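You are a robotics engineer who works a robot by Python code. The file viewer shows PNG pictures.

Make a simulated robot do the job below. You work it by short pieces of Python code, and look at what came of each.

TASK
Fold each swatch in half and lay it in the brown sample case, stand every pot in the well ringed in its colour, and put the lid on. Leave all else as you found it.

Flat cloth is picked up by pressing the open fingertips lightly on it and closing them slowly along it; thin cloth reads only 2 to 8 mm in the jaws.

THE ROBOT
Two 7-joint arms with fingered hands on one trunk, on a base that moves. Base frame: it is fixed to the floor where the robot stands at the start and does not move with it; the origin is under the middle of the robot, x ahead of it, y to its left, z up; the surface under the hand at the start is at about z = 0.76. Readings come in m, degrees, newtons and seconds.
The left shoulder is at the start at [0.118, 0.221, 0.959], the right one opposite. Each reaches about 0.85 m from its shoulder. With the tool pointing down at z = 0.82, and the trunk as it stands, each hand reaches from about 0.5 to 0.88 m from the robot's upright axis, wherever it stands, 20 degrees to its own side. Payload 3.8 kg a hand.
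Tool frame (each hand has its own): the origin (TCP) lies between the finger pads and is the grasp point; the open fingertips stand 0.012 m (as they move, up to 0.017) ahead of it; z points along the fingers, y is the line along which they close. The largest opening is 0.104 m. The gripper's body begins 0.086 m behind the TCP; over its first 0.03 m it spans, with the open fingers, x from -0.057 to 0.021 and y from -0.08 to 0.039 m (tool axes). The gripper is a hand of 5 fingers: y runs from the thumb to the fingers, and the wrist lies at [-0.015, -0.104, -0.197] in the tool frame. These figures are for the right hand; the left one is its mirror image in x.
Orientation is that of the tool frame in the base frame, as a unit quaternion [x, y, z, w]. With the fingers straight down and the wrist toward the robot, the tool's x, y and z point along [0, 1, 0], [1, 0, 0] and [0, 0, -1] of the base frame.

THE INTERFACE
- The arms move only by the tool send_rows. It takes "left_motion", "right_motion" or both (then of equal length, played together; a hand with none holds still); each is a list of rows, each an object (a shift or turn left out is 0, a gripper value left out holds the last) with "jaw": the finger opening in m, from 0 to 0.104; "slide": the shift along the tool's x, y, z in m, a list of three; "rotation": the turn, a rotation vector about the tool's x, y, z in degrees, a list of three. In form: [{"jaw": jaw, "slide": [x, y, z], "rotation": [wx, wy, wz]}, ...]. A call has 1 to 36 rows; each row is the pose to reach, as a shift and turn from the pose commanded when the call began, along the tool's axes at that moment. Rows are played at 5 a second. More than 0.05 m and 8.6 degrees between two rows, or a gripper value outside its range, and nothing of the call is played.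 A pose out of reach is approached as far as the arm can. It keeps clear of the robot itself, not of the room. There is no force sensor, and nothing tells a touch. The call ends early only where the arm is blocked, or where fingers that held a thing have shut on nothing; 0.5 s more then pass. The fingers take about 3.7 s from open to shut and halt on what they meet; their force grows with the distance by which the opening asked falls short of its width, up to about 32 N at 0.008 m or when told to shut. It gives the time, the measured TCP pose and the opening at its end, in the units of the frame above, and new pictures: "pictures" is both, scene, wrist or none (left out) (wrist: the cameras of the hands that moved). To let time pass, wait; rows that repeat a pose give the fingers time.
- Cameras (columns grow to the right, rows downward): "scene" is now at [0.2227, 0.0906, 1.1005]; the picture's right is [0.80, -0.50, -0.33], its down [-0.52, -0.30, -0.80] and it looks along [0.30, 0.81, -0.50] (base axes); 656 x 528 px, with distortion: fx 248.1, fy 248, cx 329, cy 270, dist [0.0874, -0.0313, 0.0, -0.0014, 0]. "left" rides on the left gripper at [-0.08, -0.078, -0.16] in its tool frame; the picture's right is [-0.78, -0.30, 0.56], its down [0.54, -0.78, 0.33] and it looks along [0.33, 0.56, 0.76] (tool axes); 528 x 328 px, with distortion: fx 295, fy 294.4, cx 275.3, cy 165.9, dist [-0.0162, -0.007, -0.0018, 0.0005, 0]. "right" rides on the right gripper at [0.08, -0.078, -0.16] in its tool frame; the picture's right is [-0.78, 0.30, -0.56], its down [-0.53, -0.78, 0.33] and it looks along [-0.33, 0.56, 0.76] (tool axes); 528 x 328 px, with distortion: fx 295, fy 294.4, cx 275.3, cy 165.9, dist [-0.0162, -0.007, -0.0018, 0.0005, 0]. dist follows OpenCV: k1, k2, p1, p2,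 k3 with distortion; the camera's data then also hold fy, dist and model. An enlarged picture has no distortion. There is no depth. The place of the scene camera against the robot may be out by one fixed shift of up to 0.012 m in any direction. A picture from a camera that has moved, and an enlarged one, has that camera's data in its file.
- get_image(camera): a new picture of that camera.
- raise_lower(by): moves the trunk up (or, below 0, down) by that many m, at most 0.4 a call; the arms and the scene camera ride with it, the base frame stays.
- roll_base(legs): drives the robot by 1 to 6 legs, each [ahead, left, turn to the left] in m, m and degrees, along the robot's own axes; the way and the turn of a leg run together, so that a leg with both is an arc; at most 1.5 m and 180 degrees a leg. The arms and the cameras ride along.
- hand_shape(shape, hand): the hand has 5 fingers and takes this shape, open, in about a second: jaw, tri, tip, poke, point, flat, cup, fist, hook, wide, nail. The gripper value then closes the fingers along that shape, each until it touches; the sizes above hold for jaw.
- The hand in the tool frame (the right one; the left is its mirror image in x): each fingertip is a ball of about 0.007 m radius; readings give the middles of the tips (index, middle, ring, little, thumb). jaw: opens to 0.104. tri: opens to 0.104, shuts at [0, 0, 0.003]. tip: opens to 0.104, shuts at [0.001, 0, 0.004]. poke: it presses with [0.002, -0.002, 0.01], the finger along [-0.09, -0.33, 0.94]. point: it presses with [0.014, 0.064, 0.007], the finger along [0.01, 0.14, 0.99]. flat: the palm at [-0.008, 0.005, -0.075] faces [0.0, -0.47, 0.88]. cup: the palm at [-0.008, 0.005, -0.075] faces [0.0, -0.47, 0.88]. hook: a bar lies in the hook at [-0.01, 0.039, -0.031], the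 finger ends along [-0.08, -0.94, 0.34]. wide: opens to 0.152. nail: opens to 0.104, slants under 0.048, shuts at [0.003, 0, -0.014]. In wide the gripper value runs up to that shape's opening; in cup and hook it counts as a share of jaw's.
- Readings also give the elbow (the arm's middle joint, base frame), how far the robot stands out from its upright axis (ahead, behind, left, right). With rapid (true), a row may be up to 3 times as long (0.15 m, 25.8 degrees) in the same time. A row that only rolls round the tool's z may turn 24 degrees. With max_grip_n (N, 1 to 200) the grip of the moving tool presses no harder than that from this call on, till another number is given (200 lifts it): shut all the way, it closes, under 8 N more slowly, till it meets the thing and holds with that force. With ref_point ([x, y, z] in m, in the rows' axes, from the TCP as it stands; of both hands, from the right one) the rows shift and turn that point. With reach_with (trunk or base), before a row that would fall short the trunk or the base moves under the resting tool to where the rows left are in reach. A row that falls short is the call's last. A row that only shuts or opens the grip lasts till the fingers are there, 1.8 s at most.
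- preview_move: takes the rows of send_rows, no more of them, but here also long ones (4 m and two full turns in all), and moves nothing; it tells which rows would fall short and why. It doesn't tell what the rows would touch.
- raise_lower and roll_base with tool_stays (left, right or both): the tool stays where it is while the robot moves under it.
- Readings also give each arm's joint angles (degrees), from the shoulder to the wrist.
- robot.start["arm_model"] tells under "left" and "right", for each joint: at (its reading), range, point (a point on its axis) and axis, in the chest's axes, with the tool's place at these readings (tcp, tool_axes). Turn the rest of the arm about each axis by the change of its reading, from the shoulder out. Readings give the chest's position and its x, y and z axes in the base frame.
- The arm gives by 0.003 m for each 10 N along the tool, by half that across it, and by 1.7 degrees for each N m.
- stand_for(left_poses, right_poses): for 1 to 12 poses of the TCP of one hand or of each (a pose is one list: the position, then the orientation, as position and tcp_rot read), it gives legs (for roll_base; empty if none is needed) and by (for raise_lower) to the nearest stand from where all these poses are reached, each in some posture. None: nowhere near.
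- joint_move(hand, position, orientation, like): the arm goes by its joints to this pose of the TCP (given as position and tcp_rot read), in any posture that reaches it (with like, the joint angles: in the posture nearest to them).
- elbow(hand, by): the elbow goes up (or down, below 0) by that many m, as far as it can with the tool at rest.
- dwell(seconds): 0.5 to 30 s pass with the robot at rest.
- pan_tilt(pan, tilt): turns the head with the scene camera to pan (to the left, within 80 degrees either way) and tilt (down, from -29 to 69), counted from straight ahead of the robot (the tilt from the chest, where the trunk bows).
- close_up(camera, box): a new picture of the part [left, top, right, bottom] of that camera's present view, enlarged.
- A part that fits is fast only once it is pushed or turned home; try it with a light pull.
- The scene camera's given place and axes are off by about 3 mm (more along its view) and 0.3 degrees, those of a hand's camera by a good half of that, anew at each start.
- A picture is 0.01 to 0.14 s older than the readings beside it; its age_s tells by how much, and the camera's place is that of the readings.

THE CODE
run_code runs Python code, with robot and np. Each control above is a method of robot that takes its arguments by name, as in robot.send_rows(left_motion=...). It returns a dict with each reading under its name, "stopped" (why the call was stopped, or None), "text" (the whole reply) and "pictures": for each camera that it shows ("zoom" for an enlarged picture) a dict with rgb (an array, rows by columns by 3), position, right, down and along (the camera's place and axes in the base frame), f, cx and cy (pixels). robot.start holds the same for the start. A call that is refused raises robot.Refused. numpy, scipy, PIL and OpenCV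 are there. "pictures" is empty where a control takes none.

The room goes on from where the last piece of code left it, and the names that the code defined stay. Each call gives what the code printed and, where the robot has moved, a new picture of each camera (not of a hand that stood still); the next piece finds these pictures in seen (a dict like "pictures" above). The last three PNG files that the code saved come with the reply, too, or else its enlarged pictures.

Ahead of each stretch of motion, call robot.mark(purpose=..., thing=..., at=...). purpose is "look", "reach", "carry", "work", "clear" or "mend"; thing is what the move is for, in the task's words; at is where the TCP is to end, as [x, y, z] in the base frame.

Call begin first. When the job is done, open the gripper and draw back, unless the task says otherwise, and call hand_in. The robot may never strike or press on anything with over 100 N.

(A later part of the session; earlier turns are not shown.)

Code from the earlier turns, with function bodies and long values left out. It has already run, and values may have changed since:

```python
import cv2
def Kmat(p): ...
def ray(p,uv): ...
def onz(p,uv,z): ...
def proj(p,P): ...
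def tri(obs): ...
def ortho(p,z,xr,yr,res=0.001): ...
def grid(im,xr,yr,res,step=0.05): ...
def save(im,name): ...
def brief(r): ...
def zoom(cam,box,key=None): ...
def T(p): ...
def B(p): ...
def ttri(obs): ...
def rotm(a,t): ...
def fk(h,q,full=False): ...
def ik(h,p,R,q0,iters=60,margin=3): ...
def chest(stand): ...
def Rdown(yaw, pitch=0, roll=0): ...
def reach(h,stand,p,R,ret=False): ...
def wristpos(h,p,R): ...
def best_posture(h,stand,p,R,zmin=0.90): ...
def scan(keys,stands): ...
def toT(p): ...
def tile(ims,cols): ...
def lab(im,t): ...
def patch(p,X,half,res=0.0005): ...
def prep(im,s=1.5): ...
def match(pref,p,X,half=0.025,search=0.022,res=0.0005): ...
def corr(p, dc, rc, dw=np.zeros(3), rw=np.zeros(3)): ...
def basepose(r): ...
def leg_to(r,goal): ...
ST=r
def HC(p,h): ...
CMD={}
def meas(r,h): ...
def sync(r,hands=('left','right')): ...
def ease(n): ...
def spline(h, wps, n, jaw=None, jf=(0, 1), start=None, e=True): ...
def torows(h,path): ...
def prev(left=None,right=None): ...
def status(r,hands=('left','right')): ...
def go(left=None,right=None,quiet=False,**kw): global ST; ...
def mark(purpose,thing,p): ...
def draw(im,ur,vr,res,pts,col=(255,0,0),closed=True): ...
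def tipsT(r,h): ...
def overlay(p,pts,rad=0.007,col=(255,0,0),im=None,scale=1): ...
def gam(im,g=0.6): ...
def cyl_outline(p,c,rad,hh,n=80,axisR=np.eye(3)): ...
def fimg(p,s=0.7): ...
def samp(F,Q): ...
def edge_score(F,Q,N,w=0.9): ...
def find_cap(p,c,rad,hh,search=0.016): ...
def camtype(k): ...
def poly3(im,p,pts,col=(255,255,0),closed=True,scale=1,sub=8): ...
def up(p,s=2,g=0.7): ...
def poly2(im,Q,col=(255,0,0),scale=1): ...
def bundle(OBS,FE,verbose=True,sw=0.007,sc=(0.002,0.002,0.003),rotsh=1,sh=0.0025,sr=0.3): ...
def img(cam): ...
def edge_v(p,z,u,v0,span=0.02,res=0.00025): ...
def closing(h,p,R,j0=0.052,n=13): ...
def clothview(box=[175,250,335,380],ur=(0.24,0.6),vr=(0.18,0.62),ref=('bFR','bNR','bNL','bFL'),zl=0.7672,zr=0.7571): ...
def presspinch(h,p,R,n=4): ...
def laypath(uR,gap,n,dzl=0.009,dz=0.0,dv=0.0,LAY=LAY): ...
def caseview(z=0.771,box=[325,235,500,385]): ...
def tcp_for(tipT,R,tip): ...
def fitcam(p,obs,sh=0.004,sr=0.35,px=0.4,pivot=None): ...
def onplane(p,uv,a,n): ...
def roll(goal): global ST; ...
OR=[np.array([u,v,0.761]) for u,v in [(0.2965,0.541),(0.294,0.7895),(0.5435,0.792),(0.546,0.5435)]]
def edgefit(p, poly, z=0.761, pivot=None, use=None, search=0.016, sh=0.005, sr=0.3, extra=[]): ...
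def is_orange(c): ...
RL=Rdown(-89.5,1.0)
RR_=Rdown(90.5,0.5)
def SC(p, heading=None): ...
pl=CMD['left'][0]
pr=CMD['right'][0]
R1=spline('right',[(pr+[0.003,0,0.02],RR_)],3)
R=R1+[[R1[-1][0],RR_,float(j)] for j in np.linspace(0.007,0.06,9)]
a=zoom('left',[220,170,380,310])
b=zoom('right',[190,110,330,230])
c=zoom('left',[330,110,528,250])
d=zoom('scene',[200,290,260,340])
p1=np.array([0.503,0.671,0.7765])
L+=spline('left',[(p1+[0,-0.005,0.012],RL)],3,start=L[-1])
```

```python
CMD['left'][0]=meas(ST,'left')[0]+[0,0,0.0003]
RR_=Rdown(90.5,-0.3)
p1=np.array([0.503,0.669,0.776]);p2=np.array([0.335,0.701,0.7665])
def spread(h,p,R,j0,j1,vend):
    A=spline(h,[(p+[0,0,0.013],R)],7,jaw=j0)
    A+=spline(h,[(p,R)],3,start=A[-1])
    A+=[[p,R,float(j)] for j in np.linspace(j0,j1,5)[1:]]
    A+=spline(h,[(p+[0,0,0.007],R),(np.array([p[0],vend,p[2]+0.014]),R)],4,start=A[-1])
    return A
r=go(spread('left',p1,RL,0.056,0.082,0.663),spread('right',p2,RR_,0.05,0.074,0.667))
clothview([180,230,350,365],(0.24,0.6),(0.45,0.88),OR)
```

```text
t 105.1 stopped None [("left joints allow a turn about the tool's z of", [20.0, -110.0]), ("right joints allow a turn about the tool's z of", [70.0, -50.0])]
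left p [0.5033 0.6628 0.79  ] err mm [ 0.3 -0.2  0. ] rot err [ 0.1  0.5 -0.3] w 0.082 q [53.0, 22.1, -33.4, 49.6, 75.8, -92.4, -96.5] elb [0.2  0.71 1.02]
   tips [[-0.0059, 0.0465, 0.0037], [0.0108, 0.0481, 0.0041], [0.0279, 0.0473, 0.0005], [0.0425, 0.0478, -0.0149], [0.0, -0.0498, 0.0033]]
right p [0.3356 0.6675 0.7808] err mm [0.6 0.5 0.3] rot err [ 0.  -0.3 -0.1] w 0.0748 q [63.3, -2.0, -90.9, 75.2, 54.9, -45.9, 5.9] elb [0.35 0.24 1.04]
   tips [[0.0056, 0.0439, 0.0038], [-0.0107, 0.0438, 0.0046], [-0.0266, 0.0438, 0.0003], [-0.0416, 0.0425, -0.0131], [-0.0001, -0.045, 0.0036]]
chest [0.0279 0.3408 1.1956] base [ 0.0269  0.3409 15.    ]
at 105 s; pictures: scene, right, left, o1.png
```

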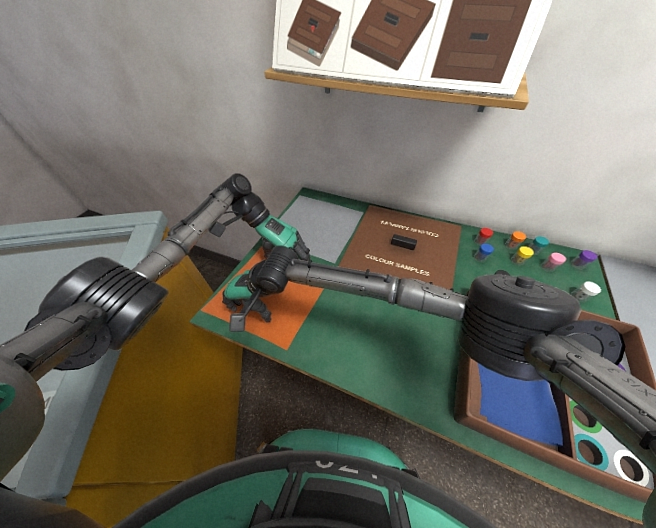

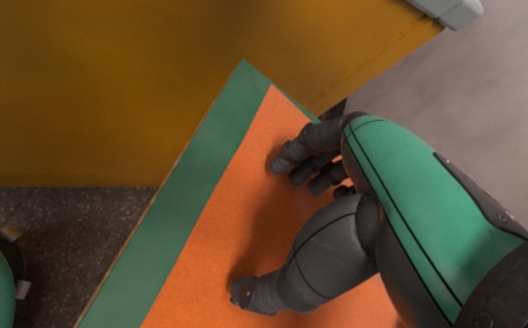

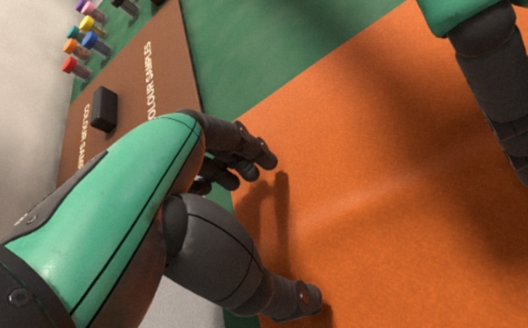

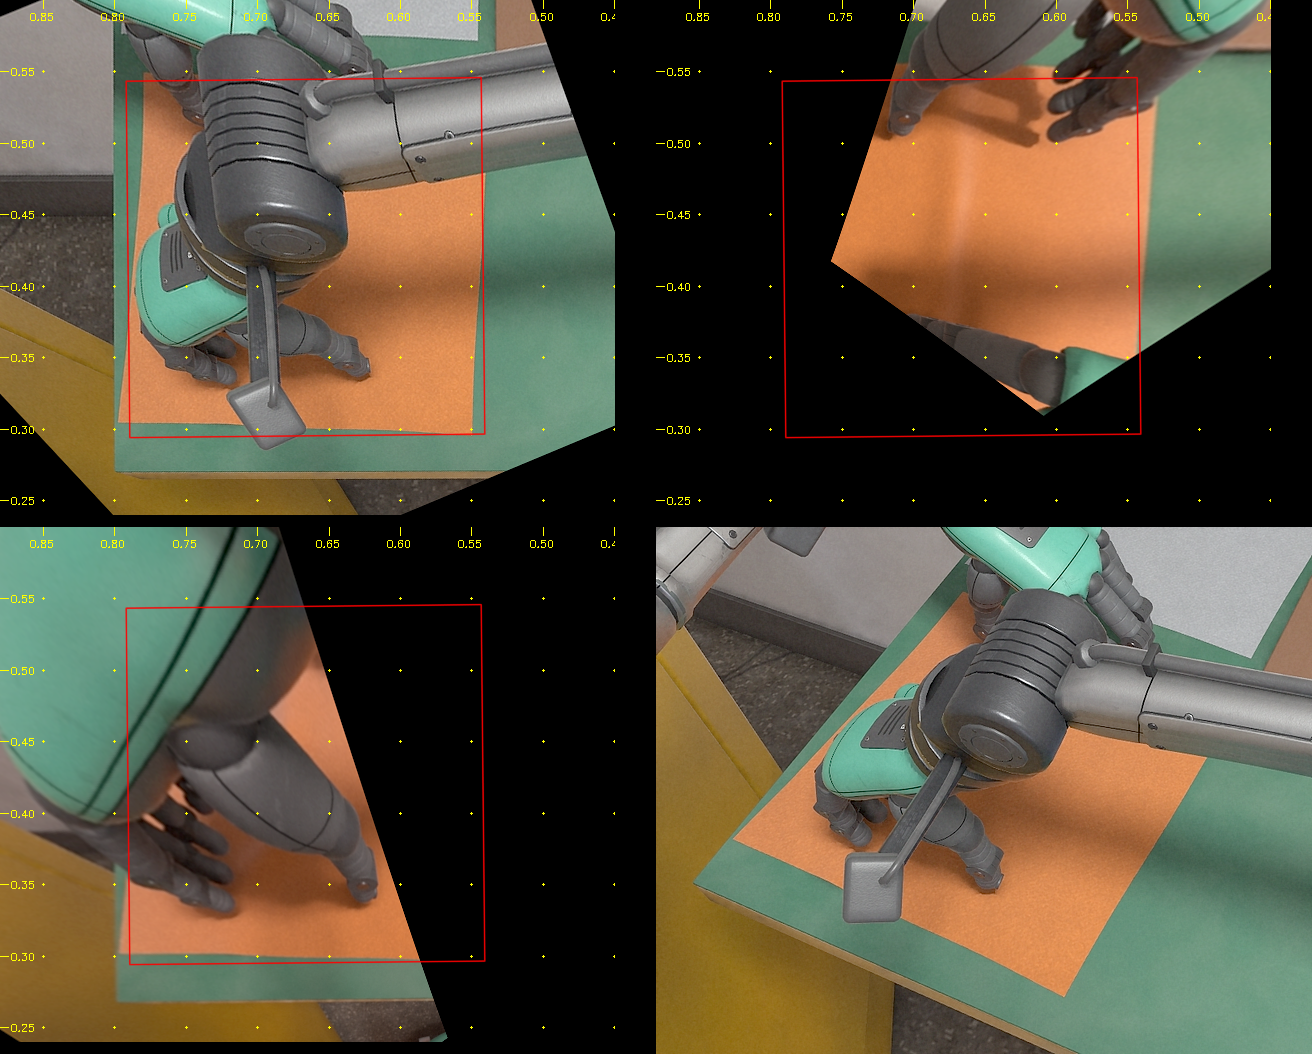

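```python
RL=Rdown(-94,1.0);RR_=Rdown(86,-0.2)
pL=np.array([0.503,0.6575,0.7762]);pR=np.array([0.337,0.6695,0.7672])
mark('reach','orange swatch',pL)
def pinch2(h,p,R,j=0.037,nj=9):
    A=spline(h,[(p+[0,0,0.009],R)],nj,jaw=j,jf=(0,0.9))
    A+=spline(h,[(p,R)],3,start=A[-1])
    return A+[[p,R,0.0]]
r=go(pinch2('left',pL,RL),pinch2('right',pR,RR_),max_grip_n=14)
clothview([180,230,350,365],(0.24,0.6),(0.45,0.88),OR)
```

```text
t 111.0 stopped stopped in row 13 (left hand): the held thing left the tool; the commanded pose is now the measured one [("left joints allow a turn about the tool's z of", [20.0, -110.0]), ("right joints allow a turn about the tool's z of", [60.0, -50.0]), ('stopped in row 13 (left hand)', 'the held thing left the tool; the commanded pose is now the measured one')]
left p [0.504  0.6567 0.7789] err mm [ 1.  -0.8  2.7] rot err [0.  0.4 0. ] w 0.0 q [54.8, 19.7, -34.9, 44.3, 75.1, -93.0, -101.9] elb [0.21 0.7  1.03]
   tips [[-0.0073, -0.0002, 0.0029], [0.0097, -0.0019, 0.003], [0.026, -0.0013, 0.0], [0.0434, 0.002, -0.0126], [-0.0001, -0.0064, 0.0005]]
right p [0.3376 0.6699 0.7676] err mm [0.6 0.4 0.4] rot err [-0.  -0.1  0.2] w 0.0 q [61.5, -2.8, -91.1, 73.6, 50.2, -45.3, 11.2] elb [0.34 0.24 1.03]
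   tips [[0.0064, 0.0005, 0.0027], [-0.0118, -0.0032, 0.0028], [-0.0277, 0.0001, 0.0003], [-0.0429, 0.0023, -0.0117], [0.0006, -0.0078, 0.0023]]
chest [0.0276 0.3409 1.1956] base [ 0.0269  0.3409 15.    ]
at 111 s; pictures: scene, right, left, o1.png
```

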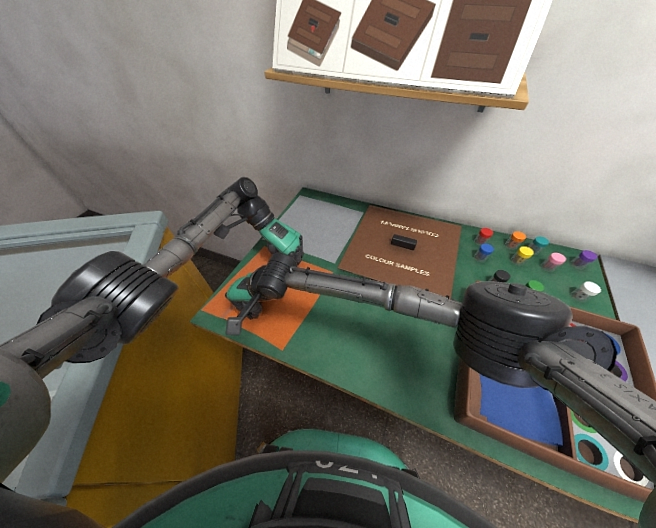

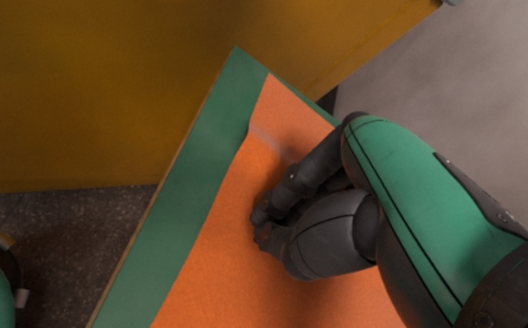

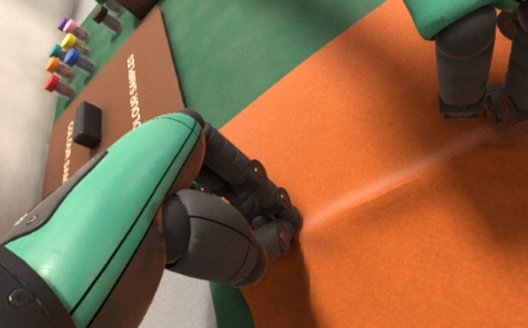

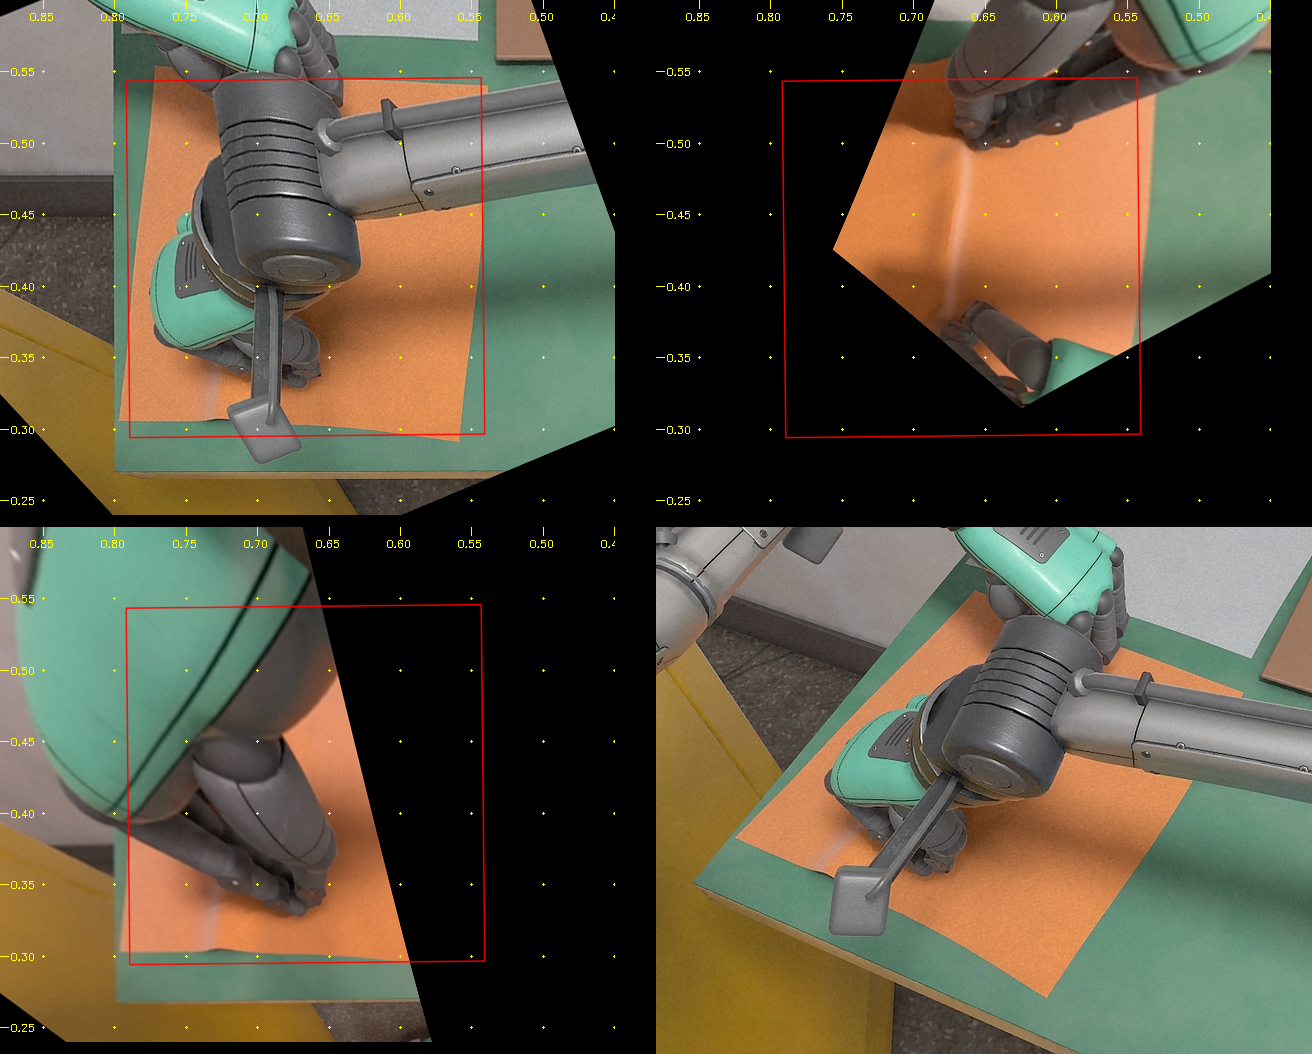

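```python
sync(ST);CMD['left'][2]=0.0;CMD['right'][2]=0.0
RL=Rdown(-95,0.7);RR_=Rdown(85,0.0)
pL=np.array([0.503,0.657,0.80]);pR=np.array([0.339,0.675,0.763])
mark('mend','orange swatch',pR)
def reopen(h,p,R,j,n=12):
    p0=CMD[h][0]
    return spline(h,[(p0+[0,0,0.009],CMD[h][1])],2)+spline(h,[(p,R)],n,jaw=j,start=[p0+[0,0,0.009],CMD[h][1],0.0])
L=reopen('left',pL,RL,0.07);R=reopen('right',pR+[0,0,0.016],RR_,0.07)
R+=spline('right',[(pR,RR_)],4,start=R[-1]);R+=[[pR,RR_,0.0]]*2
L+=[L[-1]]*6
r=go(L,R,max_grip_n=22)
clothview([180,230,350,365],(0.24,0.6),(0.45,0.88),OR)
```

```text
t 117.3 stopped None [("left joints allow a turn about the tool's z of", [30.0, -120.0]), ("right joints allow a turn about the tool's z of", [60.0, -50.0])]
left p [0.503  0.6571 0.7993] err mm [ 0.   0.1 -0.7] rot err [ 0.   0.  -0.1] w 0.0687 q [54.5, 21.2, -34.3, 49.1, 75.5, -95.3, -99.7] elb [0.2  0.71 1.03]
   tips [[-0.0053, 0.0425, 0.004], [0.0112, 0.0412, 0.0037], [0.0281, 0.0435, 0.0001], [0.043, 0.0441, -0.0129], [-0.0004, -0.0426, 0.0032]]
right p [0.3384 0.6772 0.7661] err mm [-0.6  2.2  3.1] rot err [ 0.2 -0.3  0.4] w 0.028 q [61.0, -4.0, -90.7, 71.9, 49.1, -44.9, 11.8] elb [0.34 0.25 1.03]
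   tips [[0.0056, 0.0118, 0.0015], [-0.0111, 0.023, 0.002], [-0.0277, 0.0205, 0.0001], [-0.0418, 0.022, -0.0116], [0.0022, -0.003, -0.0041]]
chest [0.0275 0.3413 1.1956] base [ 0.0269  0.341  15.    ]
at 118 s; pictures: scene, right, left, o1.png
```

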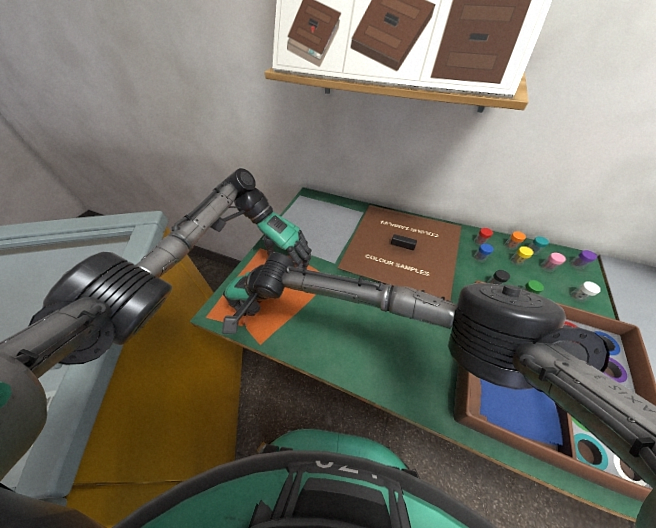

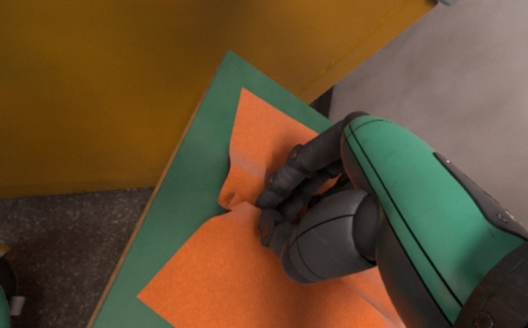

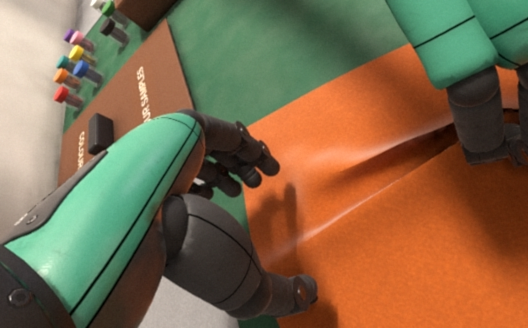

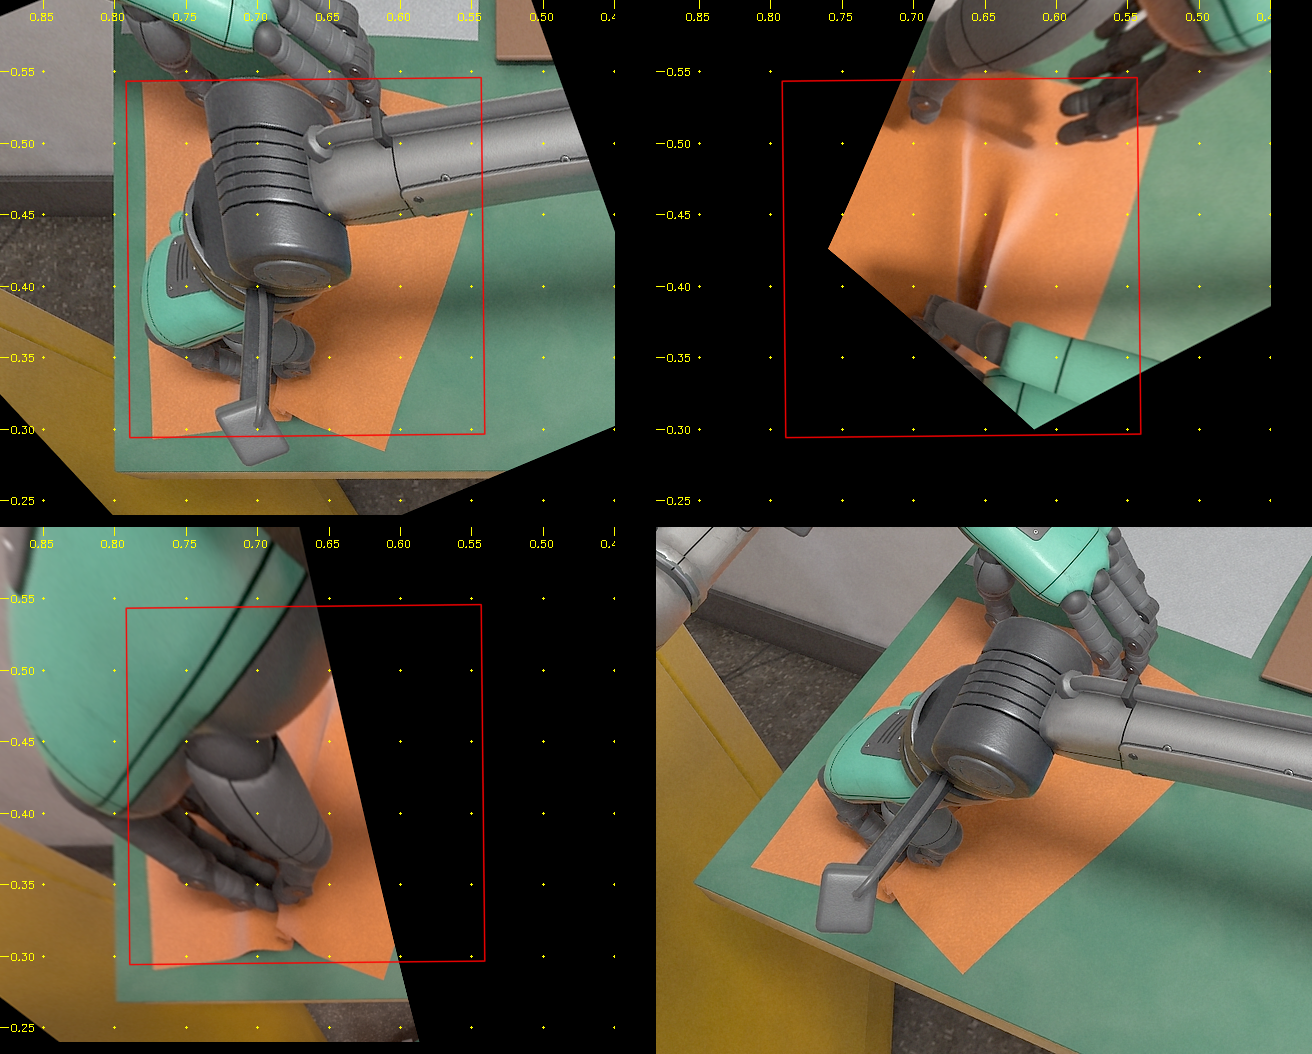

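```python
pL=np.array([0.502,0.6585,0.773])
mark('reach','orange swatch',pL)
L=spline('left',[(pL,RL)],5)+[[pL,RL,0.0]]*2
r=go(L,max_grip_n=22)
status(r,['right'])
clothview([180,230,350,365],(0.24,0.6),(0.45,0.88),OR)
```

```text
t 121.6 stopped None [("left joints allow a turn about the tool's z of", [20.0, -110.0])]
left p [0.5022 0.6559 0.7773] err mm [ 0.2 -2.6  4.3] rot err [-0.5 -0.2 -0.2] w 0.0225 q [54.6, 19.6, -34.5, 44.0, 75.0, -93.2, -103.6] elb [0.21 0.7  1.03]
   tips [[-0.0057, 0.0117, 0.0021], [0.0111, 0.0182, 0.0021], [0.0283, 0.0169, 0.0012], [0.0434, 0.0185, -0.012], [-0.002, -0.0012, -0.0033]]
chest [0.0264 0.3397 1.1958] base [ 0.027   0.3408 15.    ]
t 121.6 stopped None [("left joints allow a turn about the tool's z of", [20.0, -110.0])]
right p [0.3374 0.6756 0.7681] err mm [-1.6  0.6  5.1] rot err [ 0.1 -0.2  0.3] w 0.0018 q [61.1, -4.0, -90.6, 72.0, 49.2, -45.2, 11.9] elb [0.34 0.25 1.03]
   tips [[0.0108, 0.0029, 0.0041], [-0.0109, 0.0107, 0.0036], [-0.027, 0.0019, 0.0013], [-0.0426, 0.0035, -0.0121], [-0.0026, 0.0022, -0.0012]]
chest [0.0264 0.3397 1.1958] base [ 0.027   0.3408 15.    ]
at 122 s; pictures: scene, right, left, o1.png
```

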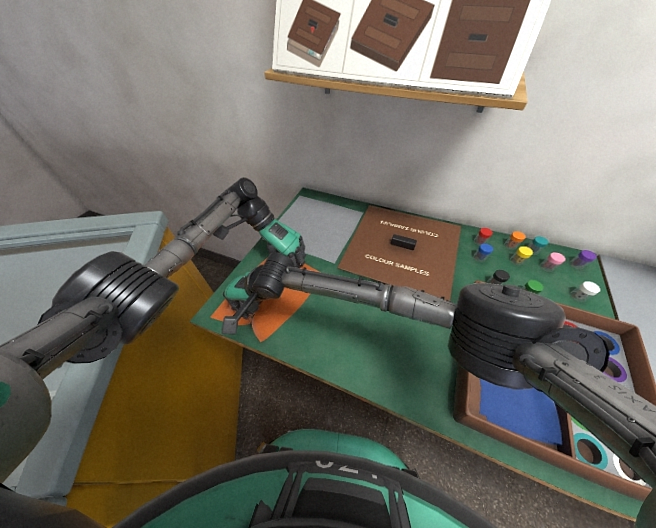

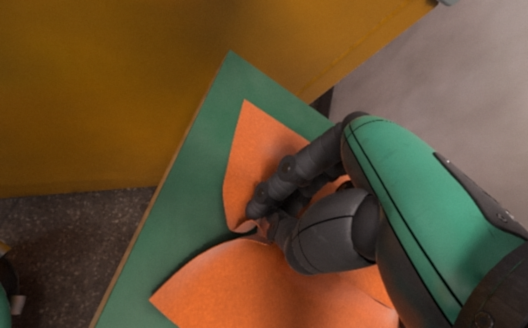

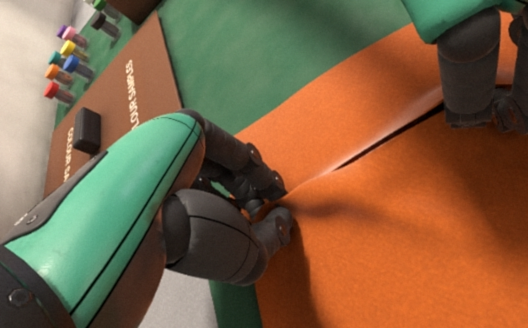

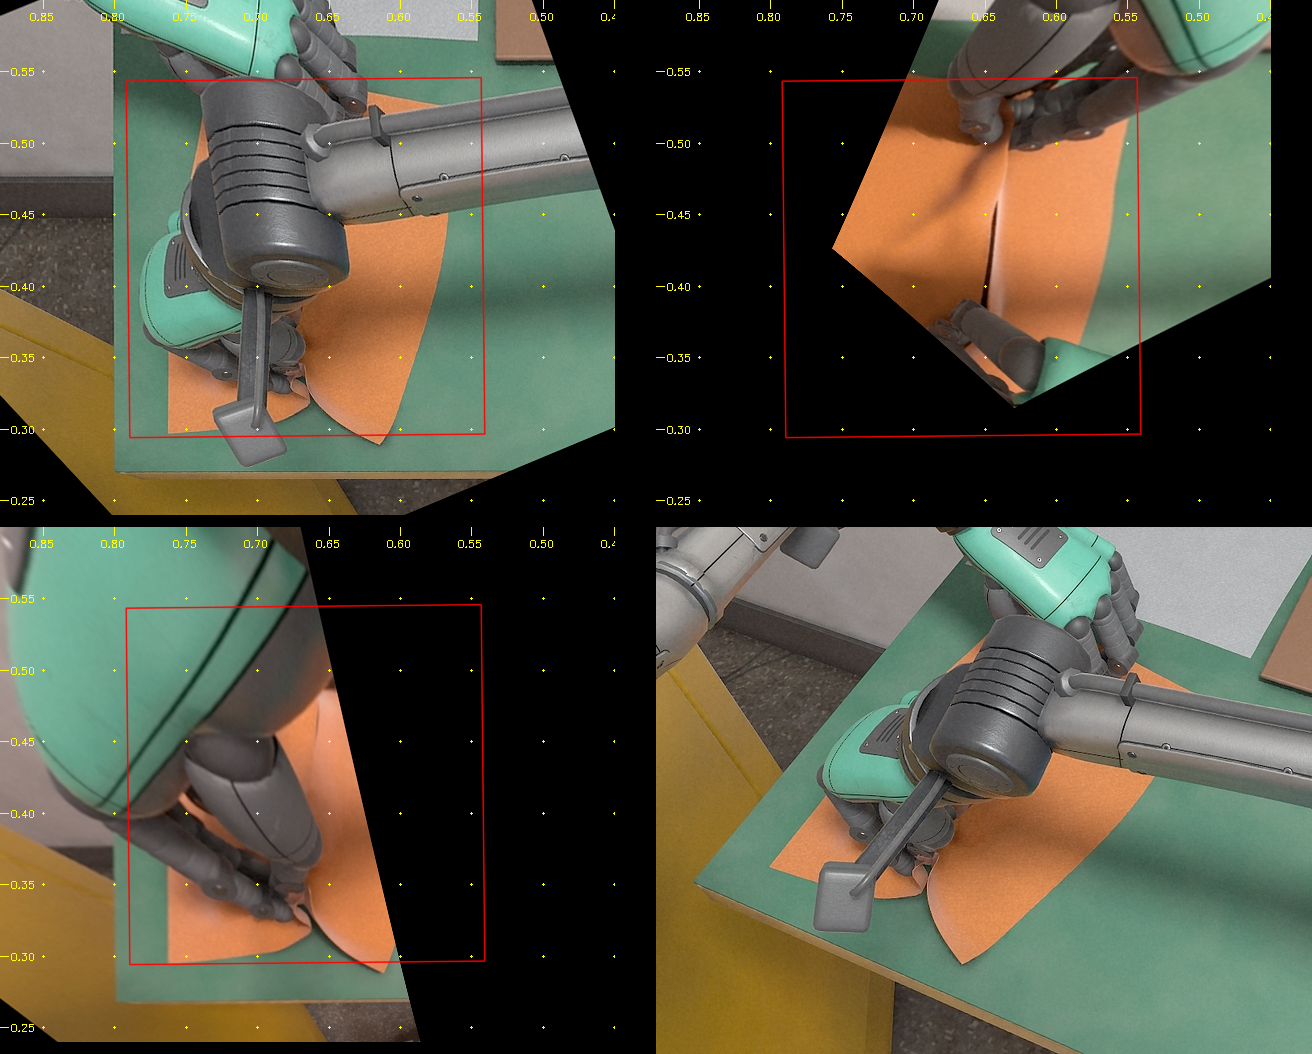

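```python
mark('work','fold the orange swatch',[0.50,0.64,0.92])
pl=CMD['left'][0].copy();pr=CMD['right'][0].copy()
L=spline('left',[(pl+[0,0,0.006],RL)],5,e=False);R=spline('right',[(pr+[0,0,0.006],RR_)],5,e=False)
L+=spline('left',[(pl+[0,0,0.05],RL),(np.array([0.497,0.63,0.925]),Rdown(-90))],13,start=L[-1])
R+=spline('right',[(pr+[0,0,0.05],RR_),(np.array([0.331,0.631,0.916]),Rdown(90))],13,start=R[-1])
r=go(L,R,max_grip_n=18)
a=zoom('scene',[195,255,305,355])
```

```text
t 126.4 stopped None [("left joints allow a turn about the tool's z of", [100.0, -110.0]), ("right joints allow a turn about the tool's z of", [110.0, -90.0])]
left p [0.4964 0.6299 0.9245] err mm [-0.6 -0.1 -0.5] rot err [-0.1 -0.3 -0.1] w 0.0006 q [54.6, 25.4, -28.8, 72.8, 78.5, -103.5, -76.3] elb [0.19 0.73 1.03]
   tips [[-0.004, 0.0094, 0.0062], [0.0107, 0.0035, 0.0008], [0.0278, 0.0, 0.0], [0.0418, 0.0021, -0.0117], [-0.0021, -0.0024, 0.0007]]
right p [0.3313 0.6305 0.9158] err mm [ 0.3 -0.5 -0.2] rot err [ 0.1 -0.1 -0. ] w 0.0 q [72.0, 7.2, -81.5, 97.5, 59.1, -61.6, 13.6] elb [0.39 0.2  1.08]
   tips [[0.0042, -0.0077, -0.0001], [-0.0099, 0.0114, 0.0057], [-0.0274, 0.0007, -0.0005], [-0.0422, 0.0021, -0.0121], [-0.0066, 0.0043, -0.0021]]
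chest [0.0278 0.3408 1.196 ] base [ 0.0269  0.3409 15.    ]
at 127 s; pictures: scene, right, left, 186_zoom.png
```

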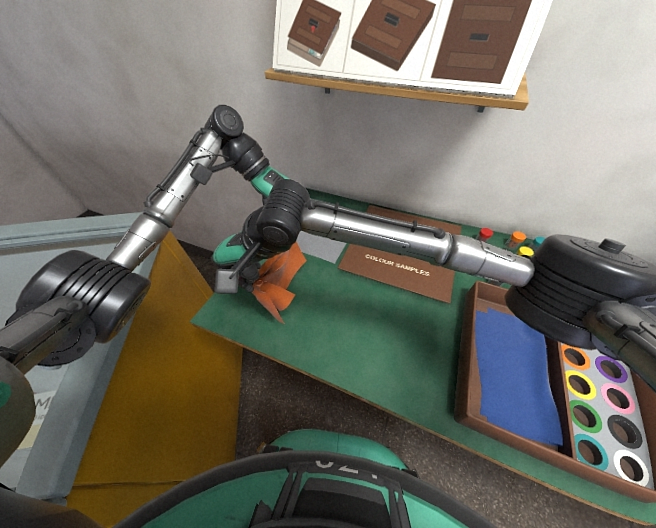

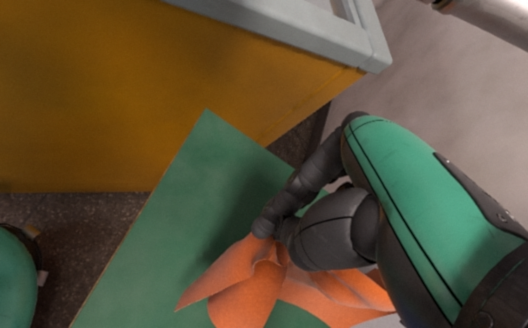

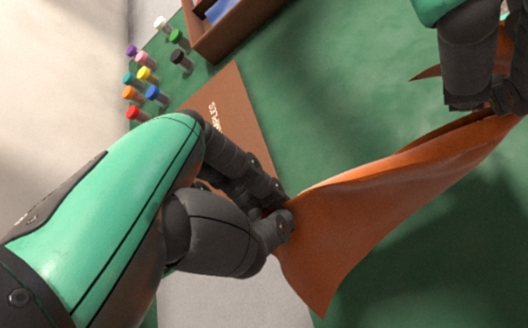

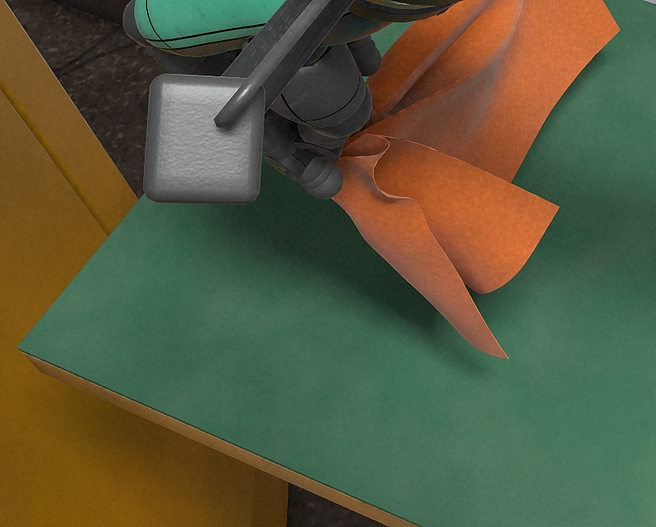

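```python
za=SC(a);cl=corr(HC(seen['left'],'l'),np.zeros(3),np.zeros(3),np.array([-0.003,0.002,-0.008]));cr=HC(seen['right'],'r')
pinR=meas(ST,'right')[0]+[0.001,0.002,-0.003];pinL=meas(ST,'left')[0]+[-0.003,0.002,-0.011]
for n,o in [('near-left',[(za,(508,358)),(cr,(174,311))]),('near-right',[(za,(559,207)),(cl,(410,80))]),('far?',[(za,(619,29)),(cl,(323,320))])]:
    X,e=tri(o);print(n,X,e,'from R',np.linalg.norm(X-pinR).round(3),'from L',np.linalg.norm(X-pinL).round(3))
b=zoom('right',[160,190,420,328]);c=zoom('left',[250,40,528,328]);d=zoom('scene',[225,225,325,325])
save(tile([gam(x['rgb'],0.6) for x in (b,c,d)],2),'o1.png')
```

```text
near-left [0.3318 0.5671 0.8122] [0.0015, 0.0015] from R 0.12 from L 0.201
near-right [0.3767 0.5612 0.8656] [0.0027, 0.0027] from R 0.096 from L 0.145
far? [0.6118 0.6682 0.6718] [0.0043, 0.0043] from R 0.371 from L 0.272
at 127 s; pictures: o1.png
```

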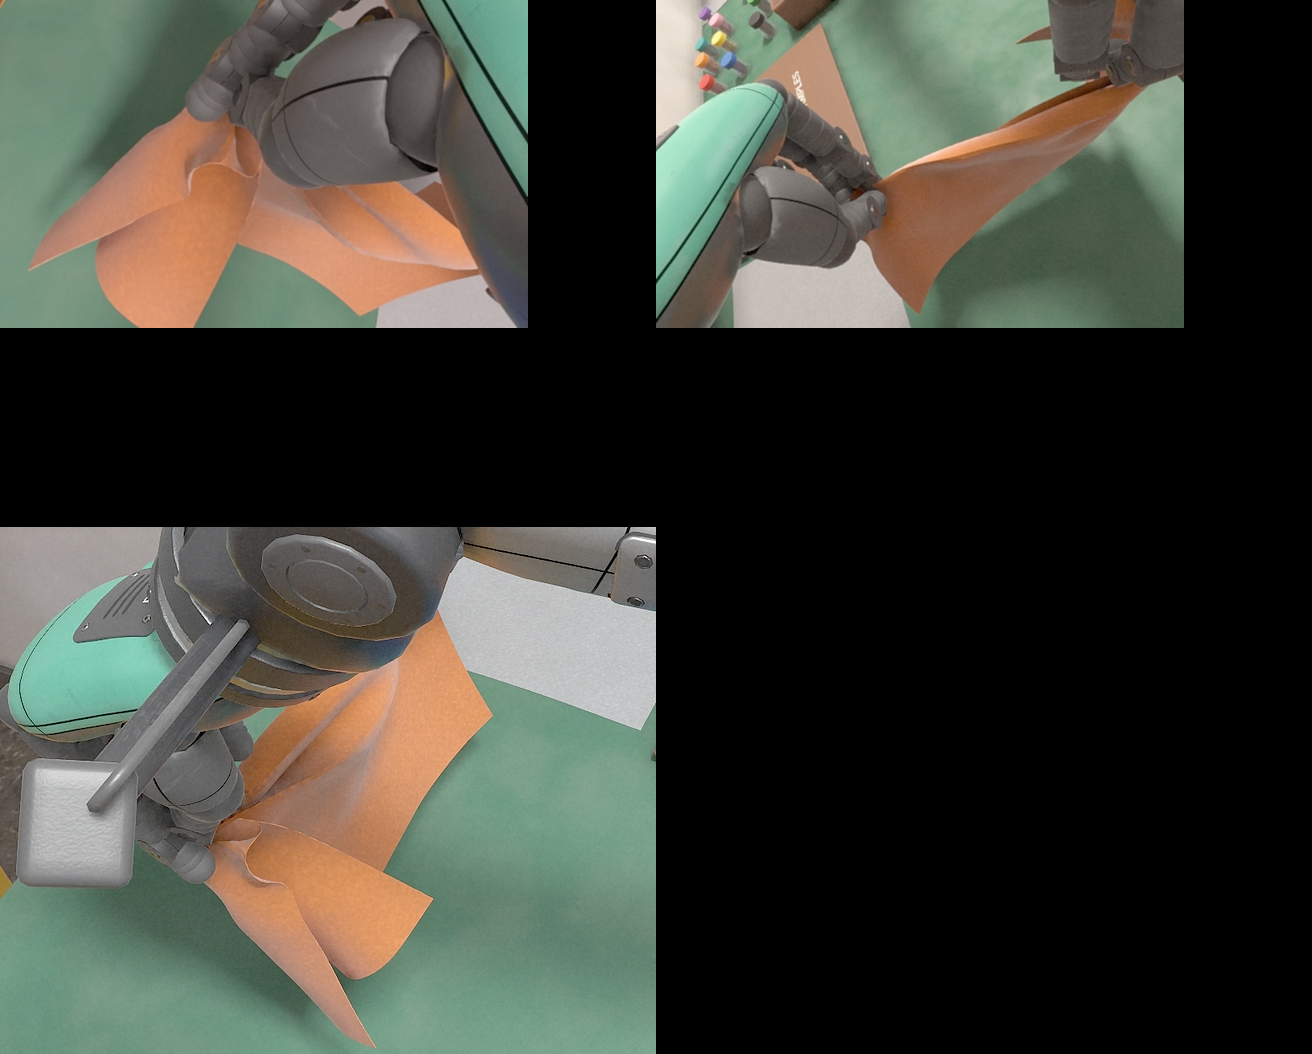

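```python
S2=(0.003,0.195,-3)
mark('carry','orange swatch',[0.539,0.325,0.925])
r=roll(S2)
```

```text
t 129.1 stopped None []
left p [0.54   0.3279 0.9241] err mm [0. 0. 0.] rot err [0. 0. 0.] w 0.0006 q [54.7, 25.4, -28.8, 72.6, 78.5, -103.5, -76.4] elb [0.28 0.52 1.04]
   tips [[-0.004, 0.0094, 0.0062], [0.0104, 0.0029, 0.0028], [0.0278, 0.0, 0.0], [0.0418, 0.0021, -0.0117], [-0.0021, -0.0024, 0.0007]]
right p [0.383  0.3799 0.9154] err mm [0. 0. 0.] rot err [0. 0. 0.] w 0.0 q [72.0, 7.1, -81.6, 97.4, 59.2, -61.6, 13.5] elb [ 0.3  -0.05  1.08]
   tips [[0.0042, -0.0077, -0.0001], [-0.0099, 0.0114, 0.0057], [-0.0274, 0.0007, -0.0005], [-0.0422, 0.0021, -0.0121], [-0.0066, 0.0043, -0.0021]]
chest [0.0048 0.198  1.1959] base [ 0.0074  0.1991 -2.9   ]
at 129 s; pictures: scene, right, left
```

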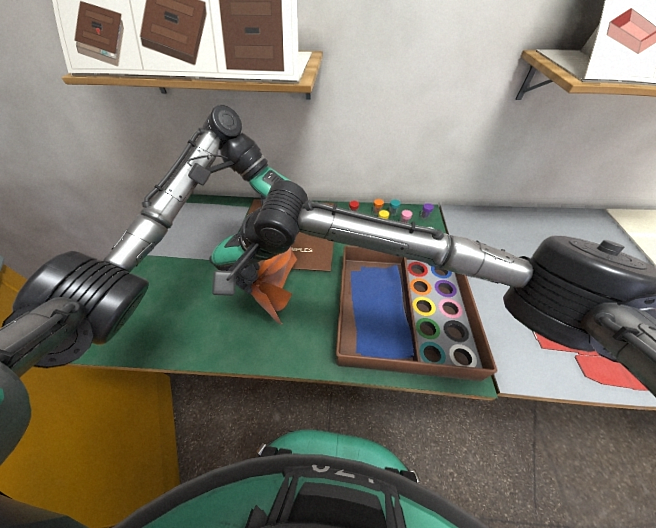

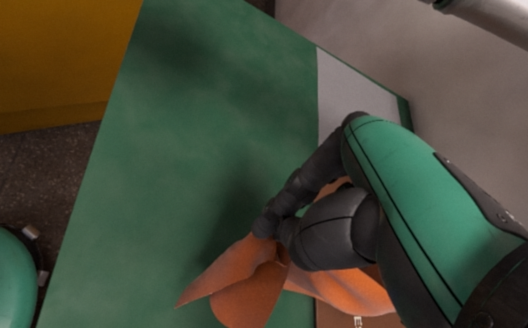

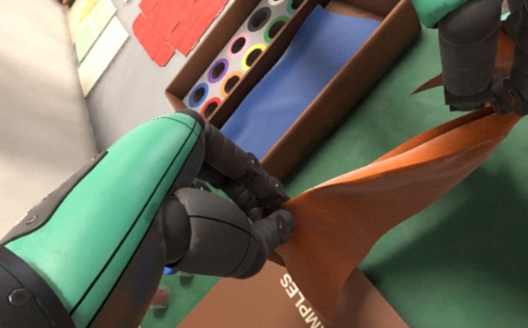

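```python
CMD['left'][2]=0.0;CMD['right'][2]=0.0
RL=Rdown(-90);RR_=Rdown(90)
W=[(0.315,0.905),(0.335,0.872),(0.385,0.845),(0.43,0.808),(0.452,0.79)]
L=spline('left',[(np.array([0.499,v-0.002,z+0.009]),RL) for v,z in W],18)
R=spline('right',[(np.array([0.333,v,z]),RR_) for v,z in W],18)
mark('mend','orange swatch',L[-1][0])
r=go(L,R,max_grip_n=14)
clothview([150,250,335,380],(0.24,0.6),(0.2,0.62),None)
```

```text
t 133.5 stopped None [("left joints allow a turn about the tool's z of", [110.0, -110.0]), ("right joints allow a turn about the tool's z of", [70.0, -40.0])]
left p [0.4991 0.4498 0.7999] err mm [ 0.1 -0.2  0.9] rot err [ 0.   0.  -0.3] w 0.0 q [30.1, 39.2, -17.8, 78.9, 79.0, -88.2, -80.0] elb [0.19 0.59 0.99]
   tips [[-0.0074, 0.0103, 0.0061], [0.0104, 0.0029, 0.0028], [0.0278, 0.0, 0.0], [0.0419, 0.0017, -0.0118], [-0.0029, -0.0017, 0.0013]]
right p [0.3323 0.4516 0.7905] err mm [-0.7 -0.4  0.5] rot err [-0.  -0.1  0.2] w 0.0 q [61.1, -7.5, -90.3, 74.9, 63.1, -49.1, -12.2] elb [0.27 0.03 1.03]
   tips [[0.0084, 0.0013, 0.002], [-0.0109, 0.0077, 0.0047], [-0.0273, 0.004, 0.0], [-0.0409, 0.0059, -0.0119], [-0.004, -0.0014, 0.002]]
chest [0.0047 0.1973 1.1957] base [ 0.0074  0.1992 -2.9   ]
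at 134 s; pictures: scene, right, left, o1.png
```

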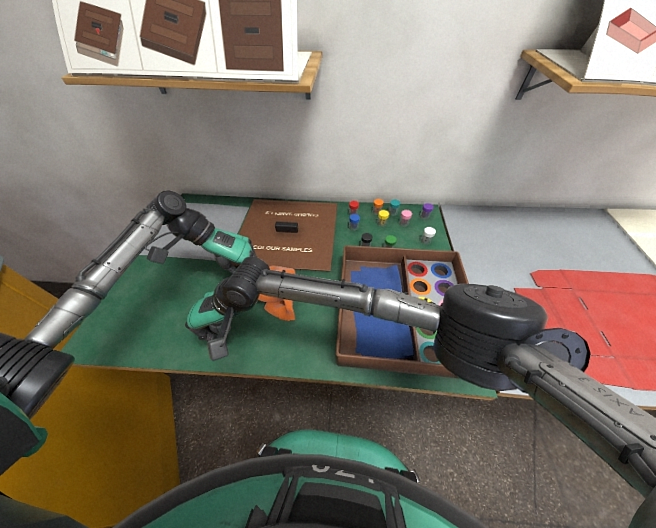

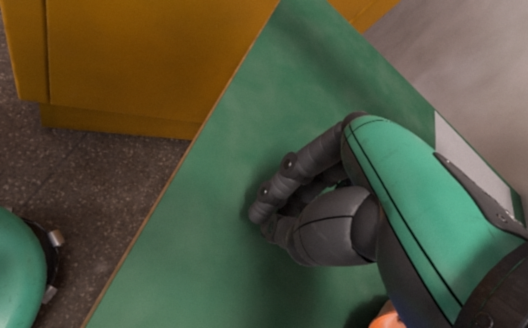

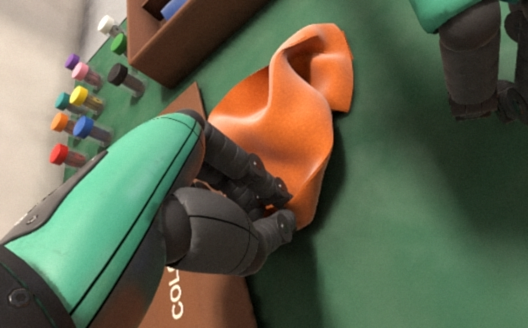

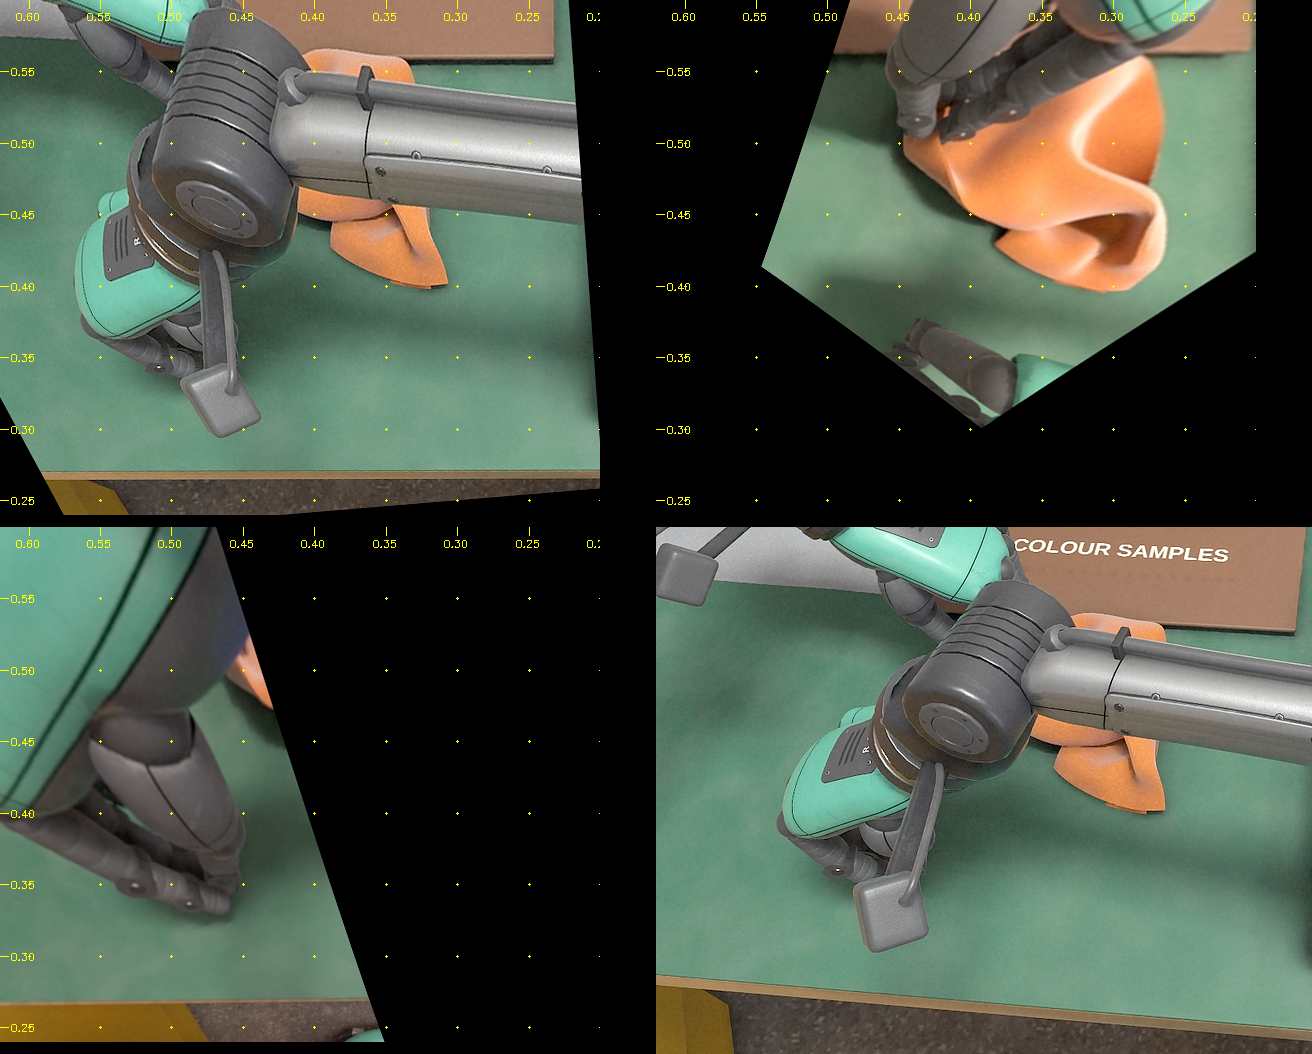

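```python
sync(ST,['right']);CMD['right'][2]=0.0
mark('mend','orange swatch',[0.27,0.27,0.87])
R=spline('right',[(np.array([0.315,0.43,0.84]),Rdown(85)),(np.array([0.27,0.24,0.88]),Rdown(60))],12,jaw=0.05)
r=go(right=R)
def views(box,z=0.765,ur=(0.26,0.62),vr=(0.2,0.62),hands=('left','right')):
    zs=SC(zoom('scene',box));res=0.0007
    ims=[grid(gam(ortho(zs,z,ur,vr,res),0.8),ur,vr,res),gam(zs['rgb'],0.8)]
    out={'s':zs}
    for h in hands:
        out[h]=img(h);ims.append(cv2.resize(gam(out[h]['rgb'],0.8),None,fx=1.24,fy=1.24,interpolation=cv2.INTER_CUBIC))
    save(tile(ims,2),'o1.png');return out
V=views([205,240,325,340])
```

```text
t 136.3 stopped None [("right joints allow a turn about the tool's z of", [60.0, -220.0])]
right p [0.2701 0.2397 0.8797] err mm [ 0.1 -0.3 -0.3] rot err [ 0.1  0.1 -0.2] w 0.0486 q [59.5, 36.6, -86.2, 137.3, 35.5, -67.9, 37.3] elb [ 0.23 -0.19  1.04]
   tips [[0.006, 0.0324, 0.0034], [-0.0102, 0.032, 0.0039], [-0.0276, 0.0325, 0.0004], [-0.0424, 0.0341, -0.0116], [0.0003, -0.0329, 0.0029]]
chest [0.0045 0.197  1.1951] base [ 0.0074  0.1992 -2.9   ]
at 136 s; pictures: scene, right, o1.png
```

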